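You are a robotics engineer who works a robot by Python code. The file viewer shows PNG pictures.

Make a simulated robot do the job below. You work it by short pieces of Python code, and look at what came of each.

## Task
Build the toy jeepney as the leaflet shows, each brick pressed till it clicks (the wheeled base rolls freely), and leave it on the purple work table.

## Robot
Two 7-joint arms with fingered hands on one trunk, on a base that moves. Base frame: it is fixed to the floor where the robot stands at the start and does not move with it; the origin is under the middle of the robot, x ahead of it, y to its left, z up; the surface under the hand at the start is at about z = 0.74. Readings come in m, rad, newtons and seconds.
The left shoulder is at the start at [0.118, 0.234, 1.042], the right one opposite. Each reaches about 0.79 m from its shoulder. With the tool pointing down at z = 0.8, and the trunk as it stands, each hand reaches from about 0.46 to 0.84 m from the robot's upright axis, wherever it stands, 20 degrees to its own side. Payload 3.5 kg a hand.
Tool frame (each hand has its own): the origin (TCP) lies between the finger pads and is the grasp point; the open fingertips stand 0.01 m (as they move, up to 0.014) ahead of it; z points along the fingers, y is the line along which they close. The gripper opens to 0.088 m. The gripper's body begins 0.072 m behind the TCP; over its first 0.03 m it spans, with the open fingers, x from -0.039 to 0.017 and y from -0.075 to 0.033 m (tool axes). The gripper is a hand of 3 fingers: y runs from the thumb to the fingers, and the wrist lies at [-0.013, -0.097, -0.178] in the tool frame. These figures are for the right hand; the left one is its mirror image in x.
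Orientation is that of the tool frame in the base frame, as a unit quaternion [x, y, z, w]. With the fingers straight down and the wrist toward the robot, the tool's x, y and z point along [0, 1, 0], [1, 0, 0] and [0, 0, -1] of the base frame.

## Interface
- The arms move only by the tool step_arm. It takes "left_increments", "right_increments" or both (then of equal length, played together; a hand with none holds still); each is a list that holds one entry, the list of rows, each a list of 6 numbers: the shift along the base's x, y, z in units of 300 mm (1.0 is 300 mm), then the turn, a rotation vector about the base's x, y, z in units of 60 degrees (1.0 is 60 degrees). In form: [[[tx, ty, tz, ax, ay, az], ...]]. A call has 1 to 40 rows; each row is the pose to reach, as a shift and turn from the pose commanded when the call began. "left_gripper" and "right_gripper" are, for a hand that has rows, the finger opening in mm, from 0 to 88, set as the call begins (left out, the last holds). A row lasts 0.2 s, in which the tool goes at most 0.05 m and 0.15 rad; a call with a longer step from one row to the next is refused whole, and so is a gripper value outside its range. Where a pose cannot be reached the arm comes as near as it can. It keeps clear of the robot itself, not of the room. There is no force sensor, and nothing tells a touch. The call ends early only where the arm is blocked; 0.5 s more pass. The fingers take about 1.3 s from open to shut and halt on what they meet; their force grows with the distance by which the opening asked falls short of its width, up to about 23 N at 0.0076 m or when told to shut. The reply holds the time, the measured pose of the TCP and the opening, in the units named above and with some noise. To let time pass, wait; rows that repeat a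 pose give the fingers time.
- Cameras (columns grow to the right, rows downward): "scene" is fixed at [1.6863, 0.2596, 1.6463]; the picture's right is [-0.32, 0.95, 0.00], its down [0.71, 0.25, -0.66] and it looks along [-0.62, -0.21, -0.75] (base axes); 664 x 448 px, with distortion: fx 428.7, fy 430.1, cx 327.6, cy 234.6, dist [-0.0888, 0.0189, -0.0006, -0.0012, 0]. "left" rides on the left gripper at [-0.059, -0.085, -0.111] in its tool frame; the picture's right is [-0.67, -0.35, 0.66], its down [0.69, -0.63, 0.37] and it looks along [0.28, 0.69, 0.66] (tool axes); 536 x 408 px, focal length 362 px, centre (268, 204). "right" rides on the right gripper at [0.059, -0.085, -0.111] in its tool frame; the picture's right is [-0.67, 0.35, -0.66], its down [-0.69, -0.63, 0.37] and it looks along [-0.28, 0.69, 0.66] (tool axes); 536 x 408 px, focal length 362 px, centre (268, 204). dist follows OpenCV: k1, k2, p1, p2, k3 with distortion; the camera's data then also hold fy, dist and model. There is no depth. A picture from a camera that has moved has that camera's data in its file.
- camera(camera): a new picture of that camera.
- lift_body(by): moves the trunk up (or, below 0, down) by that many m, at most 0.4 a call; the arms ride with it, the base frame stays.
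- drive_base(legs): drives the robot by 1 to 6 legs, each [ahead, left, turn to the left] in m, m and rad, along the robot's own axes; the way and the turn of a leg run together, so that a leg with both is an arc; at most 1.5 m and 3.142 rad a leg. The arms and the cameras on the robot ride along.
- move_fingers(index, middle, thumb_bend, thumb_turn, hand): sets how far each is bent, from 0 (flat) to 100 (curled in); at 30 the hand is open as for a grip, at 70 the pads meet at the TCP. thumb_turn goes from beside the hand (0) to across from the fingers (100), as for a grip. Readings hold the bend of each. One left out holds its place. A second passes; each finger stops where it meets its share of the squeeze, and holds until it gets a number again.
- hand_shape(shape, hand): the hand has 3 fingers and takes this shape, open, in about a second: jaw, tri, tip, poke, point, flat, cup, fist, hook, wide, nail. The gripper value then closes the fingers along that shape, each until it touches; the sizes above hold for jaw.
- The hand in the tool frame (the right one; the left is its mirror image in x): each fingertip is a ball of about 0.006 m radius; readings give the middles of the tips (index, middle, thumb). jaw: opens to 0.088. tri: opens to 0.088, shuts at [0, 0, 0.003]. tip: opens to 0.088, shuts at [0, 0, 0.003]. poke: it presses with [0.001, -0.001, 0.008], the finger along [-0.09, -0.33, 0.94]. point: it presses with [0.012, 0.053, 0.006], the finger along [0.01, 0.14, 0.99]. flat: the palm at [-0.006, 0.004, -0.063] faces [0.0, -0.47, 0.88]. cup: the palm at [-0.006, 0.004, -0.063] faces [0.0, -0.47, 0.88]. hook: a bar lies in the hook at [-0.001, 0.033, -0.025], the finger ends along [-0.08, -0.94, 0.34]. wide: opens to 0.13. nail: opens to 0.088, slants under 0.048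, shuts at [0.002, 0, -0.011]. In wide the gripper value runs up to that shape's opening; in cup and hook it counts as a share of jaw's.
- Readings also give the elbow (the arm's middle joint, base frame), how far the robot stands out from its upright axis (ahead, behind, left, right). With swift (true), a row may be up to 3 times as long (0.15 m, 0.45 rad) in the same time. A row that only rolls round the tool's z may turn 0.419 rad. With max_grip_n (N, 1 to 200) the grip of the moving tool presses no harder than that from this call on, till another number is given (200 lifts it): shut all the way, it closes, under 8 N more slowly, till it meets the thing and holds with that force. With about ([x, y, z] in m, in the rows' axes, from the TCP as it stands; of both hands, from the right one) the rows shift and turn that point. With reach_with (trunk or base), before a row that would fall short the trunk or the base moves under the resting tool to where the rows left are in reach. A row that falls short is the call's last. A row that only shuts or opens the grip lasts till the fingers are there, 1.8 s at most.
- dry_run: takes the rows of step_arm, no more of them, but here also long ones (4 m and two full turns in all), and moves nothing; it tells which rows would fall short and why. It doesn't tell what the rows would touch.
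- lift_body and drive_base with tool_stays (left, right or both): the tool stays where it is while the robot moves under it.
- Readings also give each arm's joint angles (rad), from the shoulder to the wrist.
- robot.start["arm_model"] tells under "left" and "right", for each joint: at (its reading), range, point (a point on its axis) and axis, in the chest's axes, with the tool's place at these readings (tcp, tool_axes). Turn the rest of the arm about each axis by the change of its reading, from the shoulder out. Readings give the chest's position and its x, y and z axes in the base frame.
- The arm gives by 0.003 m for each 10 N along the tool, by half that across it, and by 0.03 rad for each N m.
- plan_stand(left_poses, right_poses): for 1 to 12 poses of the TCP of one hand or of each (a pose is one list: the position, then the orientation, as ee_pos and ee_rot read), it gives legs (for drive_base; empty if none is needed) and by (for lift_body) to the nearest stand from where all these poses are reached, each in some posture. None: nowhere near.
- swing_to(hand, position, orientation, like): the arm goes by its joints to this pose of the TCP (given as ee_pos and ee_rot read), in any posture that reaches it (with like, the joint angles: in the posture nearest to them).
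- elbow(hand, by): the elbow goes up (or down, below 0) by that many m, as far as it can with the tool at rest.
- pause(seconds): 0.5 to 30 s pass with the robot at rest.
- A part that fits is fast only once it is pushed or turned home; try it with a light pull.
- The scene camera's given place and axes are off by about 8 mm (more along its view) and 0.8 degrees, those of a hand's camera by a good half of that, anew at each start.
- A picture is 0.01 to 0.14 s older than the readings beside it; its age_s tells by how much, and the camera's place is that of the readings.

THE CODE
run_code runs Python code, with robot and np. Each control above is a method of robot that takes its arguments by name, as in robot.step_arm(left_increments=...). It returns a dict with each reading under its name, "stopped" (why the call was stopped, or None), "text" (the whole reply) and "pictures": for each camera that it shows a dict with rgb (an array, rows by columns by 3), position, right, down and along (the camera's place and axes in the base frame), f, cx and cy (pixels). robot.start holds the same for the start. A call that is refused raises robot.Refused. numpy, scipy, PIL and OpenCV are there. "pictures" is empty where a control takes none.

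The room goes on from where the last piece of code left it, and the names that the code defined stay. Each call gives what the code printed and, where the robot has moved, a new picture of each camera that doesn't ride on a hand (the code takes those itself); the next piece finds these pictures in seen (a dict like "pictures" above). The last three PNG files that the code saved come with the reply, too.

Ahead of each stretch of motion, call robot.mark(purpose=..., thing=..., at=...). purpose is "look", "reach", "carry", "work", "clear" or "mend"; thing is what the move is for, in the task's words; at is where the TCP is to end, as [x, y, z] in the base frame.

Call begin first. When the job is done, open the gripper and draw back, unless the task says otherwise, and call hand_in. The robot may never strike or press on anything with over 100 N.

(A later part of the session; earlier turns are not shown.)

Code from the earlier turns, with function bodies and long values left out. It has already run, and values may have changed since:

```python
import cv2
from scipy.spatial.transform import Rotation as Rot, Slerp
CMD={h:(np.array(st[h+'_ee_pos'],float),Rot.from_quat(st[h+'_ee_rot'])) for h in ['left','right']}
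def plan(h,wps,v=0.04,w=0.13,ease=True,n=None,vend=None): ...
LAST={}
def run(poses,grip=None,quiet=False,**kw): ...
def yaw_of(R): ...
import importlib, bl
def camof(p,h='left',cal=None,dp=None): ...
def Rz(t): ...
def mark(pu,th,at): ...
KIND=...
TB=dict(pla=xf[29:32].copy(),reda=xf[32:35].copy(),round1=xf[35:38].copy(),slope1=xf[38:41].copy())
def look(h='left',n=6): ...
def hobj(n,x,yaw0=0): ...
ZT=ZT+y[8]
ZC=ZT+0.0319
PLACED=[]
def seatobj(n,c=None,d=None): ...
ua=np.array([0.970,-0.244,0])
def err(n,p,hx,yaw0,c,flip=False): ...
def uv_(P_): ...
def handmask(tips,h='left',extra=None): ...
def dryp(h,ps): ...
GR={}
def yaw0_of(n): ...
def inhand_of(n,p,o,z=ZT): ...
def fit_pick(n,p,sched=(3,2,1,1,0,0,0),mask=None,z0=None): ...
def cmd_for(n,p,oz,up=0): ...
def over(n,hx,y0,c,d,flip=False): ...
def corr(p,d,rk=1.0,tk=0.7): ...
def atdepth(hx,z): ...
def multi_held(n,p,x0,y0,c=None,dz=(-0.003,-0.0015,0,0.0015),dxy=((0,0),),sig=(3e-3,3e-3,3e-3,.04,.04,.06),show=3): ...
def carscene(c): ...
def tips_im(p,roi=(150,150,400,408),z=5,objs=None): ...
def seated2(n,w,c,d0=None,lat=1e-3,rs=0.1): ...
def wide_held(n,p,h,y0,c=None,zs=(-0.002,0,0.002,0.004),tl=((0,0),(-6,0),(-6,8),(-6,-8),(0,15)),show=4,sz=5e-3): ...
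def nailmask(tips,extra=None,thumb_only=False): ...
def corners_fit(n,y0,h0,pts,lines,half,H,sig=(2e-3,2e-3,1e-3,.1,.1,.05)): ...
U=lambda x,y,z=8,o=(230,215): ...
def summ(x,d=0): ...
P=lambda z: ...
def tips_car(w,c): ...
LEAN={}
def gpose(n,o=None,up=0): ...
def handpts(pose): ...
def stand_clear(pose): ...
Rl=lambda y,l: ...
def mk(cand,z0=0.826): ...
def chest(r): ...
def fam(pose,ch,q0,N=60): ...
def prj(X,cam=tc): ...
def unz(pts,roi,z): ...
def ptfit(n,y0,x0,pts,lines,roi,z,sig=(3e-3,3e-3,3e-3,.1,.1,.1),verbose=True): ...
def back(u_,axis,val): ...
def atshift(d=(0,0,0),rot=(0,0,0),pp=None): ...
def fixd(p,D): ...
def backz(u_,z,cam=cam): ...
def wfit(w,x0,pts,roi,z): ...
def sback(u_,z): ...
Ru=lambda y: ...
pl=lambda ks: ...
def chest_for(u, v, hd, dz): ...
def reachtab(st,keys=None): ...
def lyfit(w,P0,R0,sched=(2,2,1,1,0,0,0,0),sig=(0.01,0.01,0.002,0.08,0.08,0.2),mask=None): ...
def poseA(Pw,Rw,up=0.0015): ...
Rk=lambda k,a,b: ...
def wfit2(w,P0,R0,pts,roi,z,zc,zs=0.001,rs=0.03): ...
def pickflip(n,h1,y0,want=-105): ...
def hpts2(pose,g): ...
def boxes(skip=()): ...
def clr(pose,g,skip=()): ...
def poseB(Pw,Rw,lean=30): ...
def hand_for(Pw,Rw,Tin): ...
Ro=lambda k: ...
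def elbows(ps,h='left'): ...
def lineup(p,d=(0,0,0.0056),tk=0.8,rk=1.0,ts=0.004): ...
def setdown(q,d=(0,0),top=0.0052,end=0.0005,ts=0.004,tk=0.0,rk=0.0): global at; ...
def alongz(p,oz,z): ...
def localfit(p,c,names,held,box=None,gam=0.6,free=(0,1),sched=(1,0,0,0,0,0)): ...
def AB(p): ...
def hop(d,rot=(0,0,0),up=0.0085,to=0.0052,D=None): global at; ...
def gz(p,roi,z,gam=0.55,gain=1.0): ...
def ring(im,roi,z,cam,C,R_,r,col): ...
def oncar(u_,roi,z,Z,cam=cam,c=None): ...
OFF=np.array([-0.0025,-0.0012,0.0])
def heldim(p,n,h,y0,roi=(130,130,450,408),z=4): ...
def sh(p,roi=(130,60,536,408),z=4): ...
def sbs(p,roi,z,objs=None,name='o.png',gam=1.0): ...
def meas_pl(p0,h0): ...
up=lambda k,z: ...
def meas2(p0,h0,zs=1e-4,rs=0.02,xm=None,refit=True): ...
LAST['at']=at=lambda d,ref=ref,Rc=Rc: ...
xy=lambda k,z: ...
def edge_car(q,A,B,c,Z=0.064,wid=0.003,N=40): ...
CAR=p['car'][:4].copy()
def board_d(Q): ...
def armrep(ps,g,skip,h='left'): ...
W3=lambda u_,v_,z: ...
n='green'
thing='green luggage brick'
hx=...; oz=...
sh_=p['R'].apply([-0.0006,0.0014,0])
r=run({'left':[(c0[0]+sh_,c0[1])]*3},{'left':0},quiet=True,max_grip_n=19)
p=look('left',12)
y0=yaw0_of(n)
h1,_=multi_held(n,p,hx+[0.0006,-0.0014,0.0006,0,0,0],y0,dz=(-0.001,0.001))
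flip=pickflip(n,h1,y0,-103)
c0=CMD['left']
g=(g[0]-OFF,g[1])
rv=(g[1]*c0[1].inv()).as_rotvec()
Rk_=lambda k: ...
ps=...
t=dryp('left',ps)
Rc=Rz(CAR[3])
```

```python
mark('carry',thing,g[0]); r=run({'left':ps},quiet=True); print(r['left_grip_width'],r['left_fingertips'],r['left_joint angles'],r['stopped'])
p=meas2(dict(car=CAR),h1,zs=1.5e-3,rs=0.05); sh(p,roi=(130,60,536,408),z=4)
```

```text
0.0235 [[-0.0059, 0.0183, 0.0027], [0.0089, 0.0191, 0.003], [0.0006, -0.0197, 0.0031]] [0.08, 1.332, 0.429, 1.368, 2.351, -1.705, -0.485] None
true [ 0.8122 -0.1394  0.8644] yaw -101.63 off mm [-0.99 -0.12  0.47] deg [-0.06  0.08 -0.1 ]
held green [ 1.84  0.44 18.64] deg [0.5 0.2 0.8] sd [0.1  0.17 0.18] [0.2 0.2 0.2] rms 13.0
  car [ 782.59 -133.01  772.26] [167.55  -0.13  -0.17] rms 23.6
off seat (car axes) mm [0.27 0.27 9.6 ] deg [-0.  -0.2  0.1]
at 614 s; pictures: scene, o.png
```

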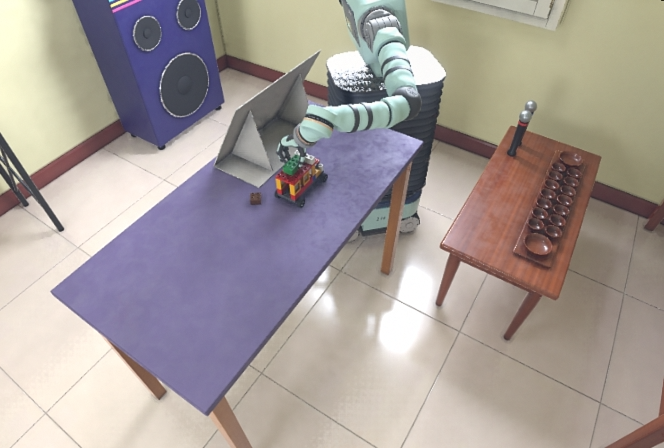

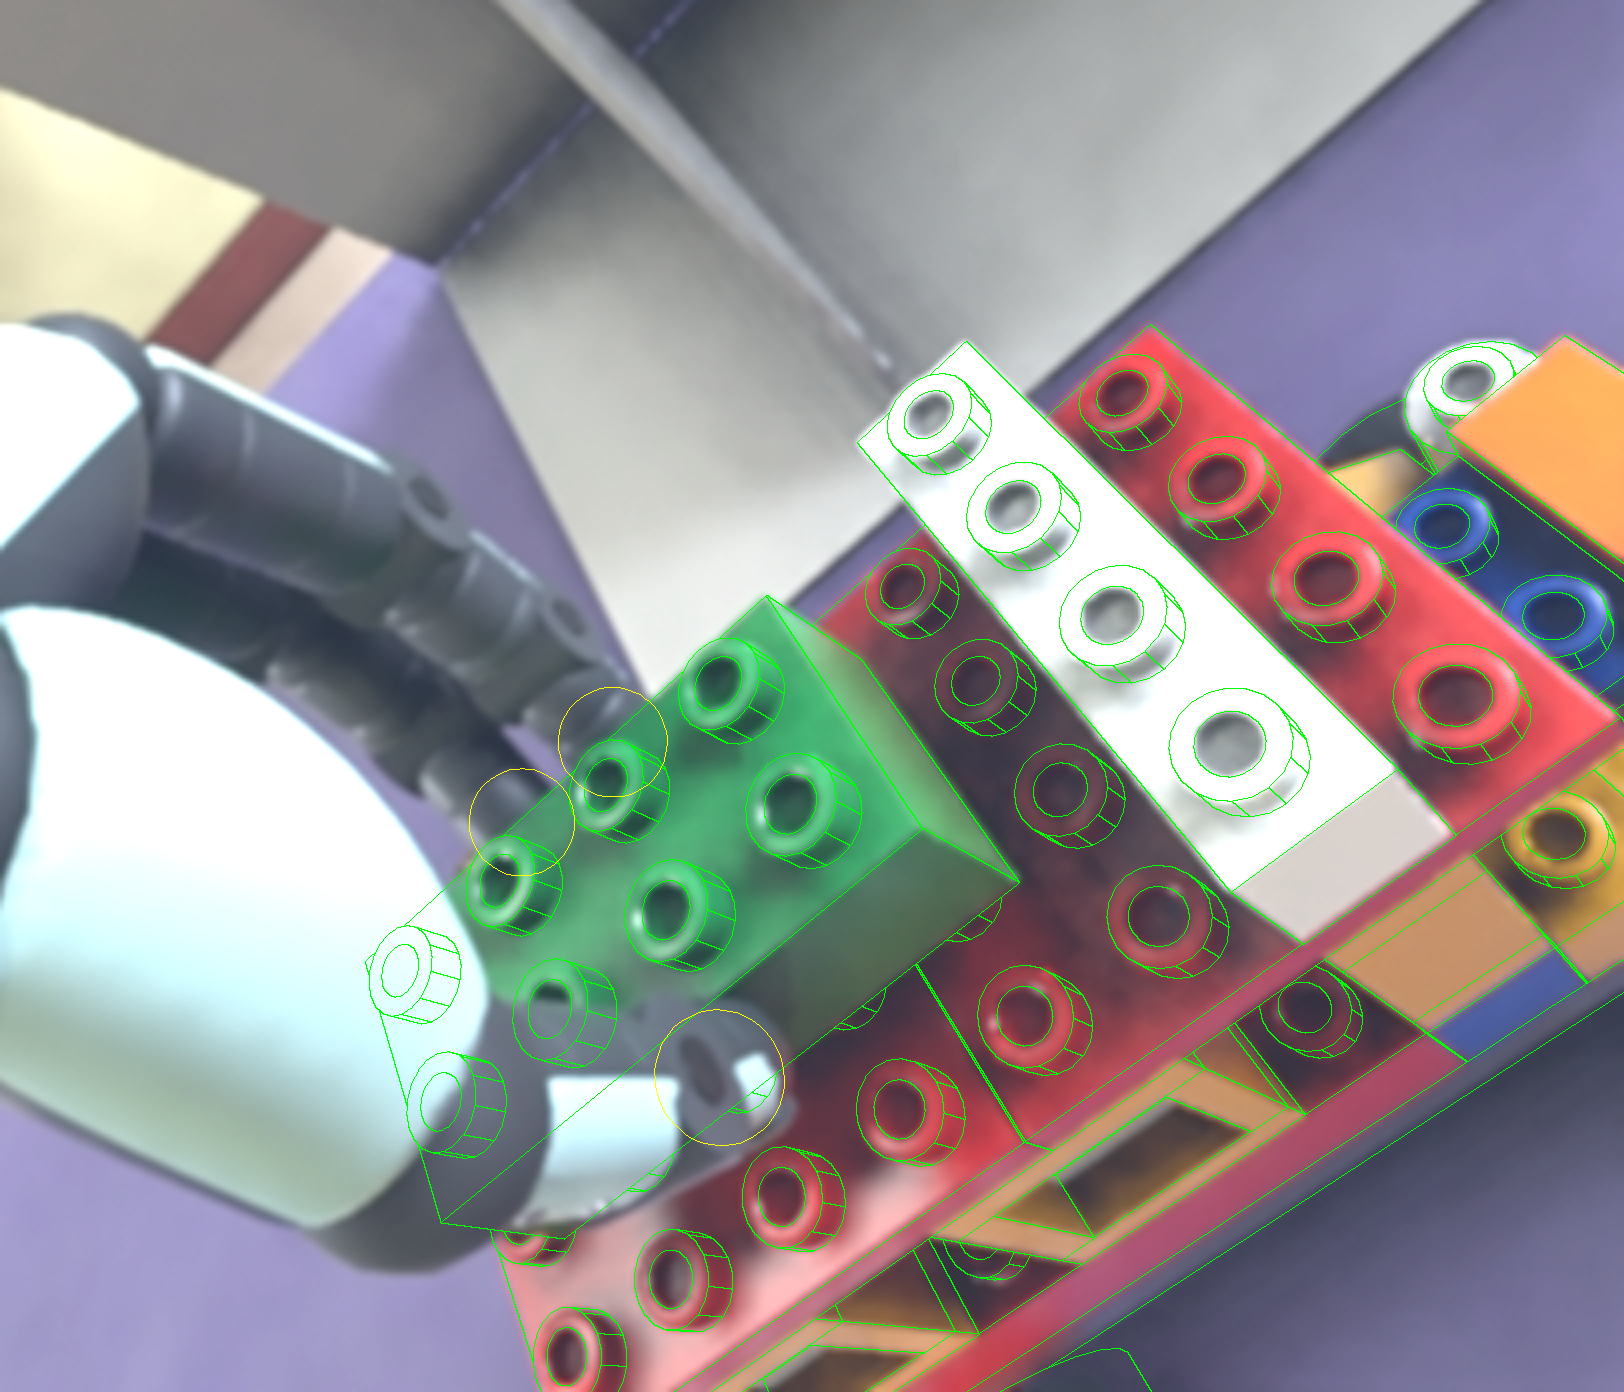

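```python
HX=atdepth(p['hx'],0.0178); p['hx']=HX; p['e'],p['a']=err(n,p,HX,y0,p['car'],flip)
w2_=corr(p,(0,0,0.0057),tk=0.0,rk=0.5); r=run({'left':[(w2_[0]+[0,0,0.002],w2_[1]),w2_]},quiet=True)
p=meas2(p,HX); sbs(p,(280,195,420,365),5)
```

```text
off seat (car axes) mm [ 0.65 -0.24 10.44] deg [-0.  -0.2  0.1]
true [ 0.8118 -0.1432  0.8583] yaw -101.62 off mm [-1.99 -3.47 -0.89] deg [-0.13  0.26 -0.06]
held green [ 1.67 -0.22 17.84] deg [0.8 0.6 0.5] sd [0.09 0.12 0.09] [0.2 0.2 0.2] rms 12.8
  car [ 781.77 -136.4   771.57] [167.5   -0.02  -0.28] rms 23.9
off seat (car axes) mm [ 0.14 -0.02  5.04] deg [-0.3  0.1  0.3]
at 615 s; pictures: scene, o.png
```

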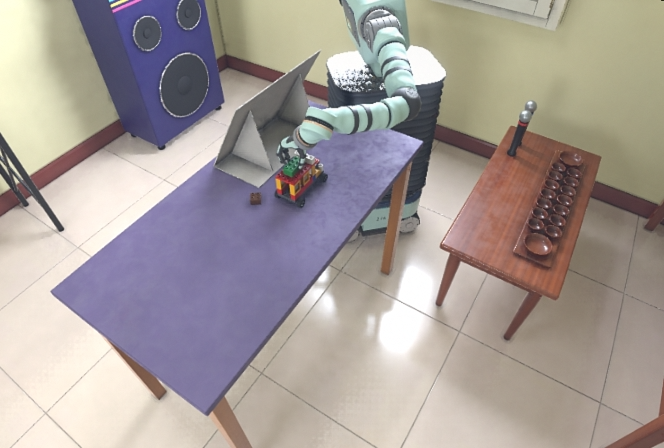

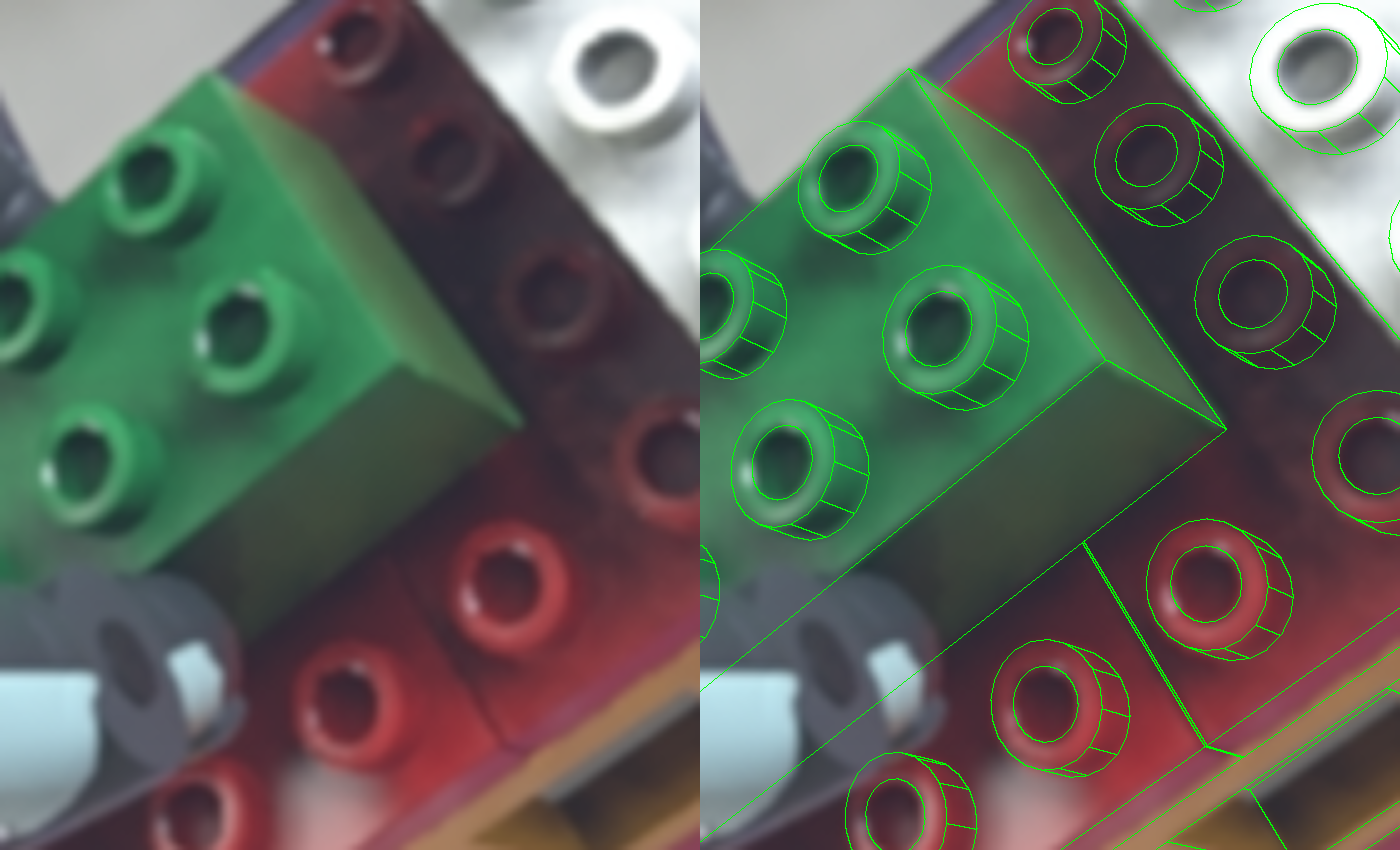

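```python
ref=corr(p,[0.0,0.0,0],tk=0.0,rk=0.0); Rc=Rz(p['car'][3]); LAST['at']=at=lambda d,ref=ref,Rc=Rc:(ref[0]+Rc@np.array(d),ref[1])
mark('work',thing,ref[0]); r=run({'left':[at([0,0,0.0034]),at([0,0,0.001])]},quiet=True); print(r['left_grip_width'],r['left_fingertips'],r['stopped'])
p=meas2(p,p['hx'],zs=3e-4); print('hand-car',(p['pos'][2]-p['car'][2])*1e3); sbs(p,(280,195,420,365),5)
```

```text
0.0235 [[-0.0059, 0.0183, 0.0027], [0.0089, 0.0191, 0.003], [0.0006, -0.0197, 0.0031]] None
true [ 0.8125 -0.1426  0.856 ] yaw -101.46 off mm [-1.4 -2.9  0.8] deg [-0.07  0.18  0.1 ]
held green [ 1.96  0.59 17.98] deg [-0.3  0.9  0.7] sd [0.1  0.21 0.19] [0.3 0.2 0.2] rms 12.9
  car [ 782.04 -135.56  771.58] [167.69  -0.11  -0.27] rms 23.6
off seat (car axes) mm [-0.7   0.98  2.55] deg [0.8 0.6 0.2]
hand-car 84.3926516685659
at 616 s; pictures: scene, o.png
```

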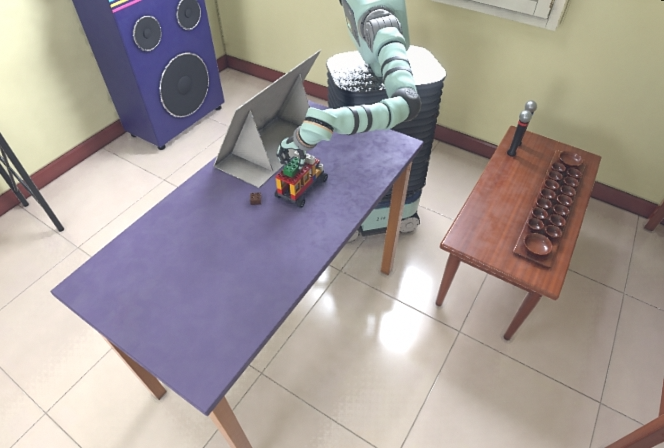

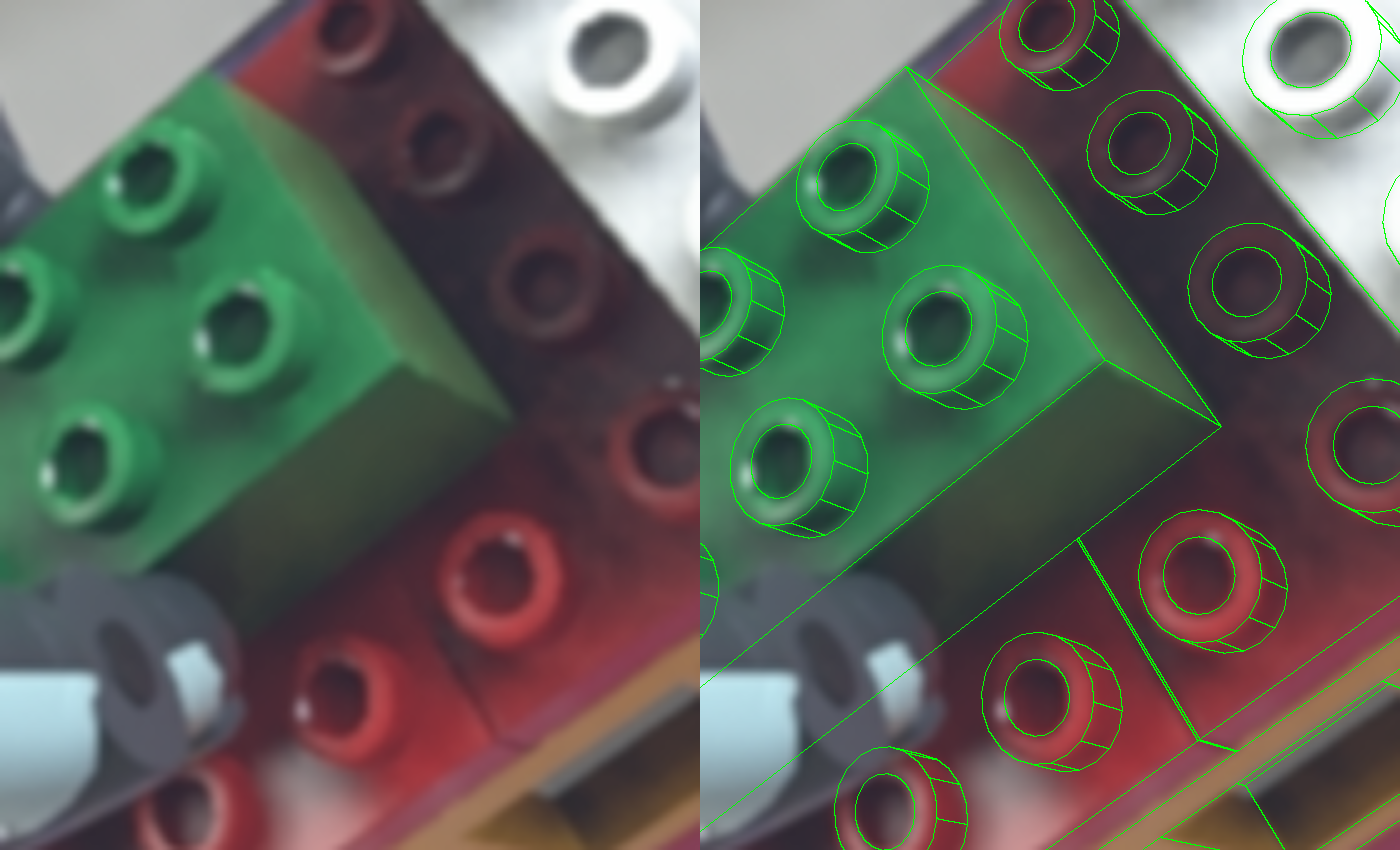

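```python
r=run({'left':[at([0,0,z]) for z in (-0.0025,-0.006,-0.009)]},quiet=True); print(r['left_grip_width'],r['left_fingertips'],r['stopped'])
p=meas2(p,p['hx']-[0,0,0.001,0,0,0],zs=1e-3); print('hand-car',(p['pos'][2]-p['car'][2])*1e3,(tips_car(p,p['car'])*1e3).round(1)); sbs(p,(280,195,420,365),5,gam=0.75)
```

```text
0.0239 [[-0.0059, 0.0168, 0.0028], [0.0088, 0.018, 0.003], [0.0006, -0.0197, 0.0031]] None
true [ 0.8093 -0.1416  0.853 ] yaw -101.51 off mm [-4.57 -1.88  7.81] deg [-0.3  -0.14  0.05]
held green [ 2.2   0.19 16.63] deg [0.4 1.1 0.7] sd [0.11 0.19 0.21] [0.2 0.2 0.2] rms 13.1
  car [ 779.15 -134.17  770.94] [167.65  -0.07  -0.22] rms 23.3
off seat (car axes) mm [-0.92  1.06  1.52] deg [0.2 1.1 0.1]
hand-car 82.03328517056995 [[-25.1  17.6  79.5]
 [-39.8  18.6  79.3]
 [-31.  -18.9  78.9]]
at 617 s; pictures: scene, o.png
```

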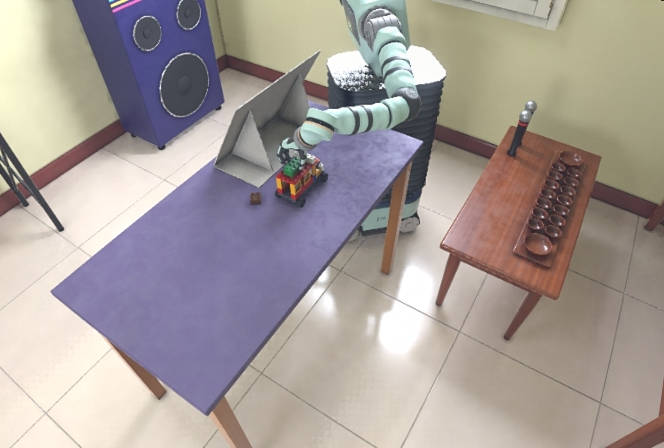

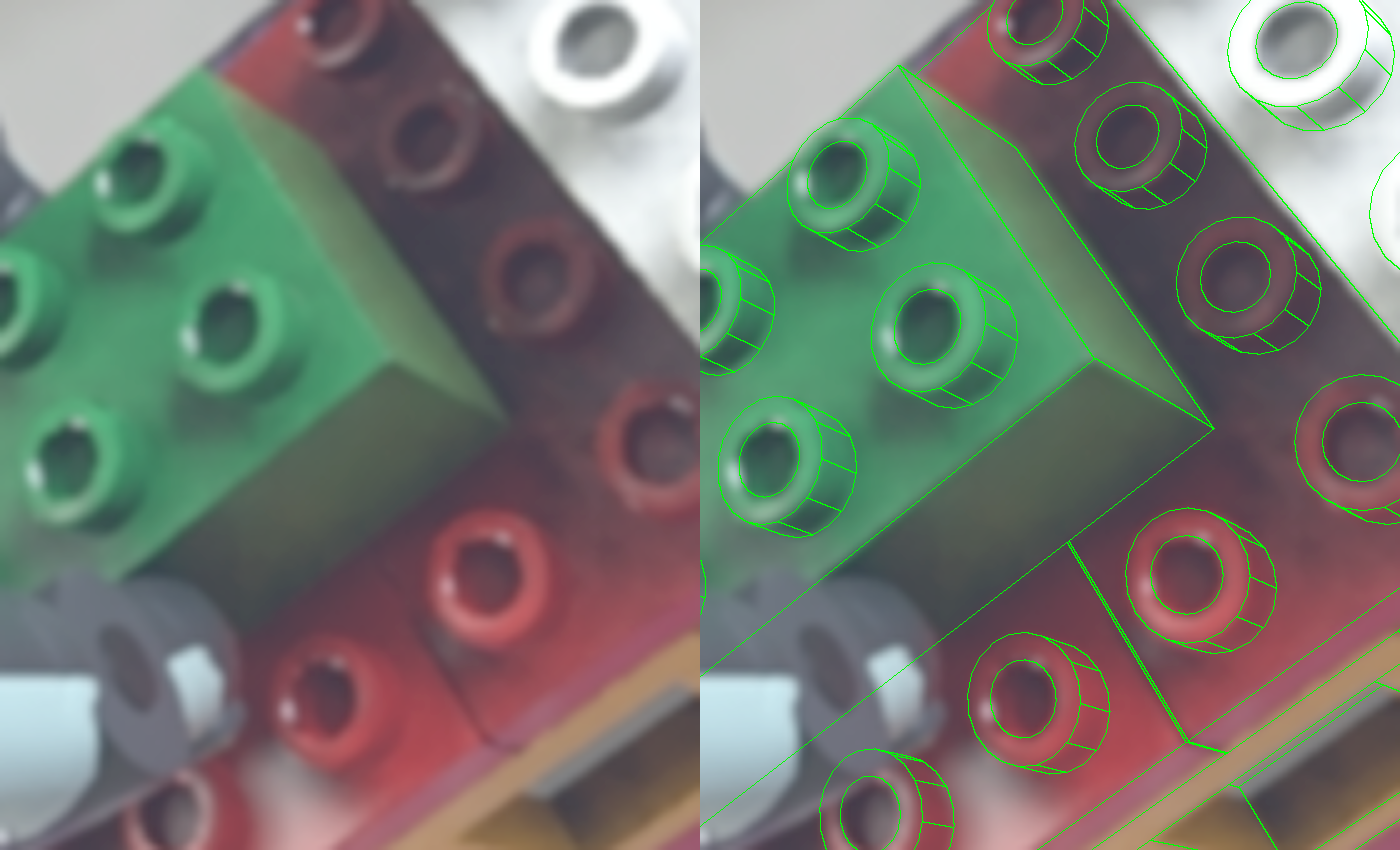

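```python
r=run({'left':[at([0,0,z]) for z in (-0.0095,-0.012,-0.0145)]},{'left':0},quiet=True,max_grip_n=23); print(r['left_grip_width'],r['left_fingertips'],r['stopped'])
p=meas2(p,p['hx']-[0,0,0.001,0,0,0],zs=1.5e-3); e=p['e']*1e3; print('hand-car',(p['pos'][2]-p['car'][2])*1e3,'zA',(e[1]+0.62*e[2])/0.62,'zB',(e[0]-0.45*e[2])/-0.45,(tips_car(p,p['car'])*1e3).round(1)); sbs(p,(280,195,420,365),5,gam=0.75)
```

```text
0.0247 [[-0.0044, 0.0167, 0.0032], [0.0104, 0.018, 0.0019], [0.0015, -0.0208, 0.0021]] None
true [ 0.8089 -0.1416  0.8496] yaw -101.58 off mm [-5.01 -1.85  9.93] deg [-0.42 -0.18 -0.02]
held green [ 3.44  0.35 15.43] deg [-0.2  1.   0.5] sd [0.14 0.26 0.27] [0.3 0.2 0.2] rms 12.9
  car [ 779.89 -134.29  771.46] [167.59  -0.1   -0.26] rms 22.4
off seat (car axes) mm [-0.97  1.26 -1.15] deg [0.9 1.  0.4]
hand-car 78.13847505218862 zA 0.8866110047552853 zB 1.0112393803907325 [[-25.4  17.6  75.3]
 [-40.2  18.6  76.6]
 [-30.7 -20.   75.9]]
at 618 s; pictures: scene, o.png
```

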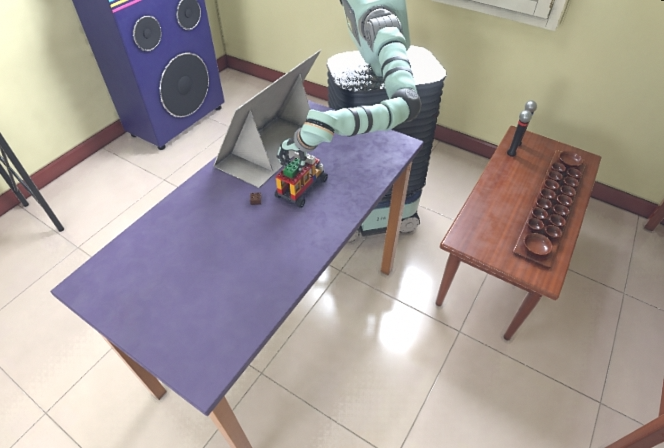

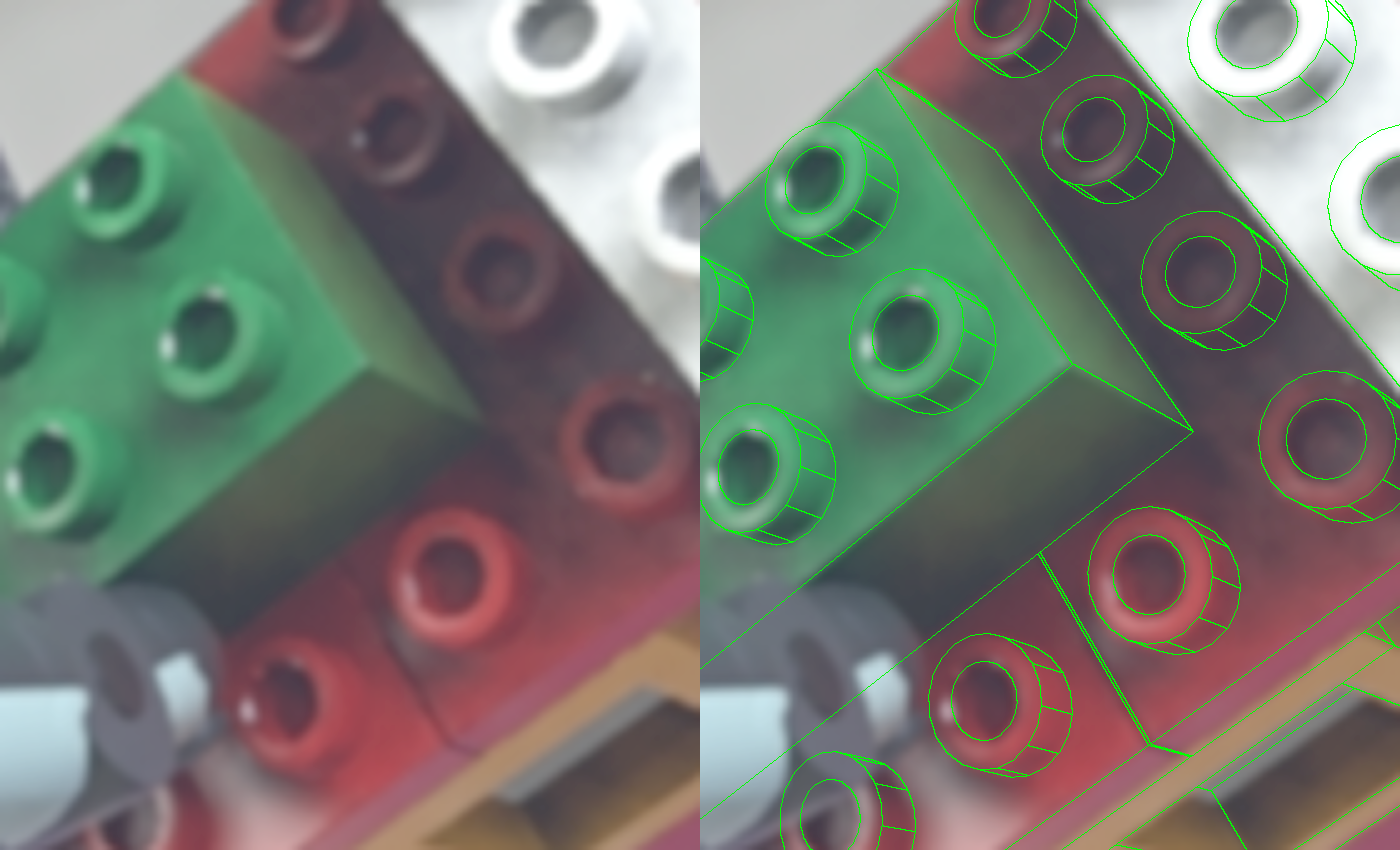

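```python
def zonly(n,w,c,z0=0.0005,free_tilt=False):
    cam=camof(w); m=handmask(w['tips'],'left',w.get('xm')); objs=[o_ for o_ in carscene(c) if o_[0]!=n]
    sil=bl.render(cam,[seatobj(n,c,np.r_[0,0,z0,0,0,0])],(0,0,536,408),{},1)>0; m=m&(cv2.dilate(sil.astype(np.uint8),np.ones((9,9),np.uint8))>0)
    f=lambda x:(cam,objs+[seatobj(n,c,np.r_[0,0,x[0],x[1],x[2],0])])
    v=bl.View(w['rgb'],f,m,1.1); t_=0.03 if free_tilt else 1e-4
    x,sd=bl.solve([v],np.r_[z0,0,0],[2e-4,0.005,0.005],(np.zeros(3),np.r_[0.01,t_,t_]),(2,1,1,0,0,0,0,0)); print(n,'z %.2f +- %.2f'%(x[0]*1e3,sd[0]*1e3),np.degrees(x[1:]).round(2),'rms %.1f'%v.rms); return x
zonly(n,p,p['car']); pg1=p
r=run({'left':[at([0,0,-0.0172])]},quiet=True); print(r['left_grip_width'],r['left_fingertips'],r['stopped'])
p=meas2(p,p['hx'],zs=1.5e-3); e=p['e']*1e3; print('hand-car',(p['pos'][2]-p['car'][2])*1e3,'zA',(e[1]+0.62*e[2])/0.62,'zB',(e[0]-0.45*e[2])/-0.45,(tips_car(p,p['car'])*1e3).round(1))
x=zonly(n,p,p['car']); zonly(n,p,p['car'],free_tilt=True); sbs(p,(270,195,410,365),5,gam=0.7,objs=carscene(p['car'])+[seatobj(n,p['car'])])
```

```text
green z -0.01 +- 0.05 [-0.  0.] rms 14.0
0.0246 [[-0.0044, 0.0167, 0.0032], [0.0104, 0.018, 0.0019], [0.0009, -0.021, 0.0019]] None
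true [ 0.8103 -0.1426  0.8493] yaw -101.56 off mm [-3.59 -2.87 12.33] deg [-0.38 -0.27  0.  ]
held green [ 3.52  0.02 14.53] deg [0.3 1.  0.6] sd [0.13 0.23 0.25] [0.2 0.2 0.2] rms 11.8
  car [ 781.43 -135.04  772.02] [167.55  -0.18  -0.24] rms 22.5
off seat (car axes) mm [-1.03  1.08 -1.12] deg [0.5 1.2 0.3]
hand-car 77.27865683703006 zA 0.6317418418551485 zB 1.1703997358872835 [[-25.3  17.7  74.4]
 [-40.2  18.8  75.8]
 [-30.1 -20.1  75.2]]
green z -0.08 +- 0.05 [-0.  0.] rms 12.5
green z -0.12 +- 0.16 [-0.2   0.15] rms 12.4
at 619 s; pictures: scene, o.png
```

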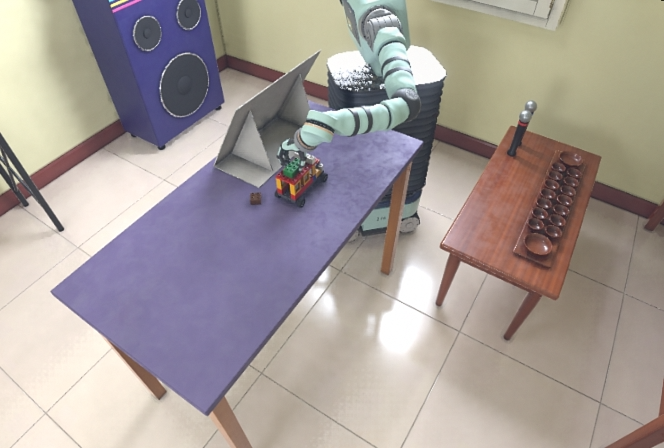

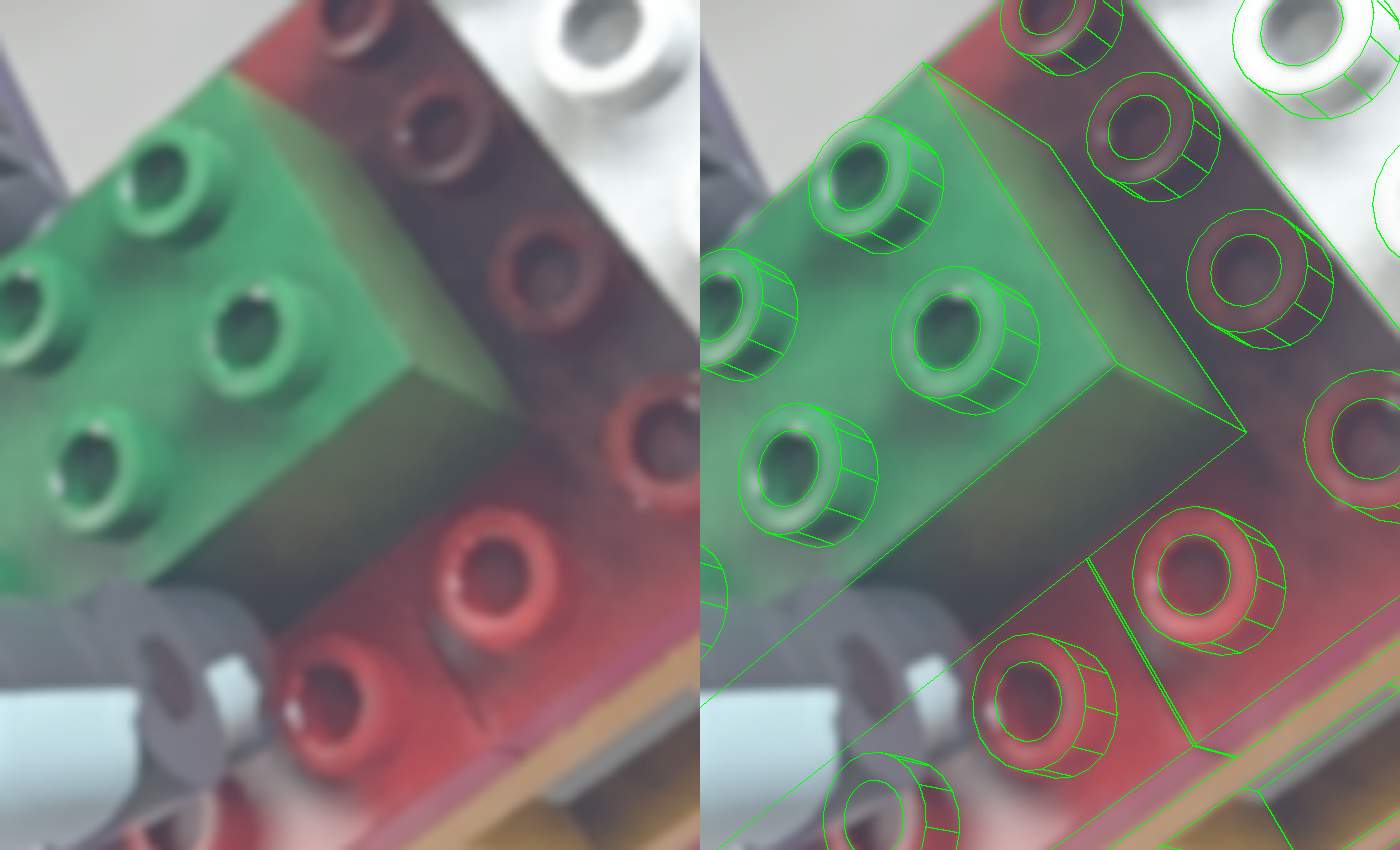

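```python
CAR=p['car'][:4].copy(); CAR[2]=ZC; PLACED.append('green'); pgreen=p; TB['brown']=np.r_[0.8765,-0.2457,0.42]
C0=CAR.copy()
for d in (0,0.03,0.05,0.07):
    CAR=C0.copy(); CAR[:3]+=Rz(C0[3])@[d,0,0]
    for gy in (-90,180):
        GR['brown']=(0,0,0.0165,gy); g=gpose('brown'); P_,r_=hpts2(g,48); best=[]
        for k,c,R_,h in boxes(('brown',)):
            Q=(P_-c)@R_; dd=np.linalg.norm(np.maximum(0,np.c_[np.abs(Q[:,0])-h[0],np.abs(Q[:,1])-h[1],Q[:,2]-h[2]]),axis=1)-r_; best.append((round(dd.min()*1e3),k))
        print(d,round(yaw_of(g[1])),sorted(best)[:3],'stand %.3f'%stand_clear(g), dryp('left',plan('left',[(g[0]+[0,0,0.1],g[1]),g]))[:90] if d==0 else '')
CAR=C0.copy()
```

```text
0 -66 [(1, 'pla'), (1, 'w2'), (9, 'green')] stand 0.112 every row is in reach
0 -156 [(50, 'car'), (50, 'pla'), (50, 'w2')] stand 0.097 left hand would fall short: row 6, 7, 8, 9, 10, 11, 12 (row 6: the arm is stretched; short
0.03 -66 [(10, 'pla'), (10, 'w2'), (14, 'green')] stand 0.112 
0.03 -156 [(61, 'car'), (68, 'pla'), (68, 'w2')] stand 0.097 
0.05 -66 [(10, 'pla'), (14, 'green'), (15, 'w2')] stand 0.112 
0.05 -156 [(73, 'car'), (79, 'pla'), (79, 'w2')] stand 0.097 
0.07 -66 [(11, 'pla'), (16, 'w2'), (21, 'green')] stand 0.112 
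0.07 -156 [(86, 'car'), (93, 'pla'), (93, 'w2')] stand 0.097
at 619 s; pictures: scene
```

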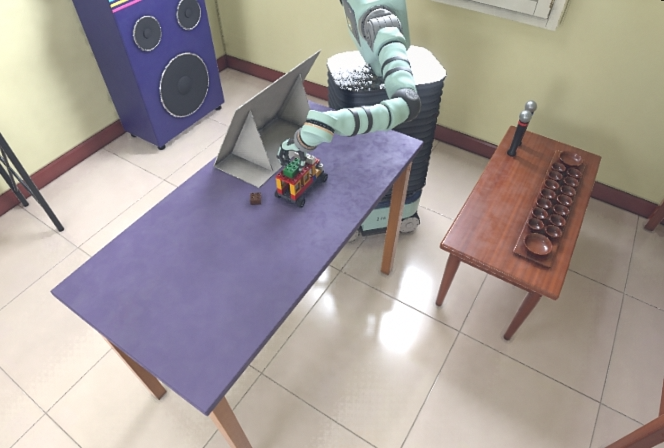

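```python
for d,lean in ((0,0),(0,-10),(0,10),(0,-18),(0,18),(0.075,0),(0.09,0),(0.11,0),(0.075,-8),(0.075,8)):
    CAR=C0.copy(); CAR[:3]+=Rz(C0[3])@[d,0,0]; GR['brown']=(0,0,0.0165,-90); LEAN['brown']=lean
    g=gpose('brown'); P_,r_=hpts2(g,48); best=[]
    for k,c,R_,h in boxes(('brown',)):
        Q=(P_-c)@R_; dd=np.linalg.norm(np.maximum(0,np.c_[np.abs(Q[:,0])-h[0],np.abs(Q[:,1])-h[1],Q[:,2]-h[2]]),axis=1)-r_; i=dd.argmin(); best.append((round(dd.min()*1e3),k,(g[1].inv().apply(P_[i]-g[0])*1e3).round().tolist(),r_[i]))
    print(d,lean,sorted(best)[:2],'stand %.3f'%stand_clear(g),elbows(plan('left',[(g[0]+[0,0,0.1],g[1]),g]))[1], dryp('left',plan('left',[(g[0]+[0,0,0.1],g[1]),g]))[:60] if d==0 else '')
CAR=C0.copy(); LEAN['brown']=0
```

```text
0 0 [(1, 'pla', [11.0, -75.0, -72.0], np.float64(0.0)), (1, 'w2', [11.0, -75.0, -72.0], np.float64(0.0))] stand 0.112 [ 0.54  1.13 -0.07  1.09  1.66 -1.15 -0.13] every row is in reach
0 -10 [(0, 'pla', [-17.0, -75.0, -72.0], np.float64(0.0)), (0, 'w2', [-17.0, -75.0, -72.0], np.float64(0.0))] stand 0.127 [ 0.63  1.11 -0.06  0.89  1.88 -1.27 -0.23] every row is in reach
0 10 [(0, 'pla', [11.0, -75.0, -72.0], np.float64(0.0)), (0, 'w2', [11.0, -75.0, -72.0], np.float64(0.0))] stand 0.100 [ 0.48  1.14 -0.08  1.25  1.42 -1.07 -0.01] every row is in reach
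0 -18 [(0, 'pla', [-17.0, -75.0, -72.0], np.float64(0.0)), (0, 'w2', [-17.0, -75.0, -72.0], np.float64(0.0))] stand 0.136 [ 0.75  1.08 -0.08  0.65  2.03 -1.4  -0.3 ] every row is in reach
0 18 [(2, 'pla', [11.0, -75.0, -72.0], np.float64(0.0)), (2, 'w2', [11.0, -75.0, -72.0], np.float64(0.0))] stand 0.087 [ 0.44  1.14 -0.1   1.35  1.21 -1.05  0.1 ] every row is in reach
0.075 0 [(13, 'pla', [-59.0, -85.0, -111.0], np.float64(0.025)), (18, 'w2', [-59.0, -85.0, -111.0], np.float64(0.025))] stand 0.112 [ 0.54  1.13 -0.07  1.09  1.66 -1.15 -0.13] 
0.09 0 [(20, 'pla', [-59.0, -85.0, -111.0], np.float64(0.025)), (24, 'w2', [-59.0, -85.0, -111.0], np.float64(0.025))] stand 0.112 [ 0.54  1.13 -0.07  1.09  1.66 -1.15 -0.13] 
0.11 0 [(35, 'pla', [-59.0, -85.0, -111.0], np.float64(0.025)), (38, 'w2', [-59.0, -85.0, -111.0], np.float64(0.025))] stand 0.112 [ 0.54  1.13 -0.07  1.09  1.66 -1.15 -0.13] 
0.075 -8 [(20, 'pla', [-59.0, -85.0, -111.0], np.float64(0.025)), (25, 'w2', [-59.0, -85.0, -111.0], np.float64(0.025))] stand 0.124 [ 0.61  1.11 -0.06  0.93  1.84 -1.24 -0.21] 
0.075 8 [(11, 'pla', [-59.0, -85.0, -111.0], np.float64(0.025)), (15, 'w2', [-59.0, -85.0, -111.0], np.float64(0.025))] stand 0.102 [ 0.49  1.14 -0.08  1.22  1.47 -1.08 -0.03]
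at 619 s; pictures: scene
```

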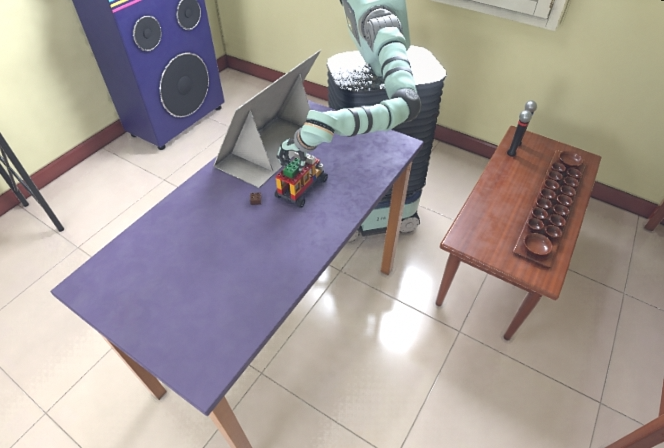

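```python
a0=at([0,0,-0.0062]); a1=at([0.095,0,-0.0062])
ps=[at([0,0,-0.009]),a0]; sv=CMD['left']; CMD['left']=a0; ps+=plan('left',[a1],v=0.024); CMD['left']=sv
t=dryp('left',ps); print(len(ps),t)
mark('mend','toy jeepney',a1[0]); r=run({'left':ps},quiet=True); print(r['left_grip_width'],r['left_fingertips'],r['left_joint angles'],r['stopped'])
c=np.r_[C0[:3]+Rz(C0[3])@[0.095,0,0],C0[3]]
p=look('left',14); o,objs=seated2('green',p,c,lat=1e-4,rs=0.02); zonly('green',p,o[:6]); zonly('white',p,o[:6]); tips_im(p,roi=(130,60,536,408),z=4,objs=carscene(o[:6]))
```

```text
8 every row is in reach
0.024 [[-0.0044, 0.0167, 0.0032], [0.0101, 0.0189, 0.0031], [0.0012, -0.0198, 0.0022]] [-0.279, 1.183, 0.679, 1.829, 2.244, -1.58, -0.34] None
true [ 0.7193 -0.1216  0.8518] yaw -101.57 off mm [-1.84 -2.45  3.82] deg [-0.24 -0.03 -0.01]
car [ 690.31 -114.55  773.28] [167.53  -0.17  -0.25] green [ 0.   -0.01 -0.43] [-0.6 -0.1 -0.2] rms 22.7
green z -0.07 +- 0.05 [-0.  0.] rms 15.4
white z 0.03 +- 0.03 [0. 0.] rms 26.1
at 621 s; pictures: scene, o.png
```

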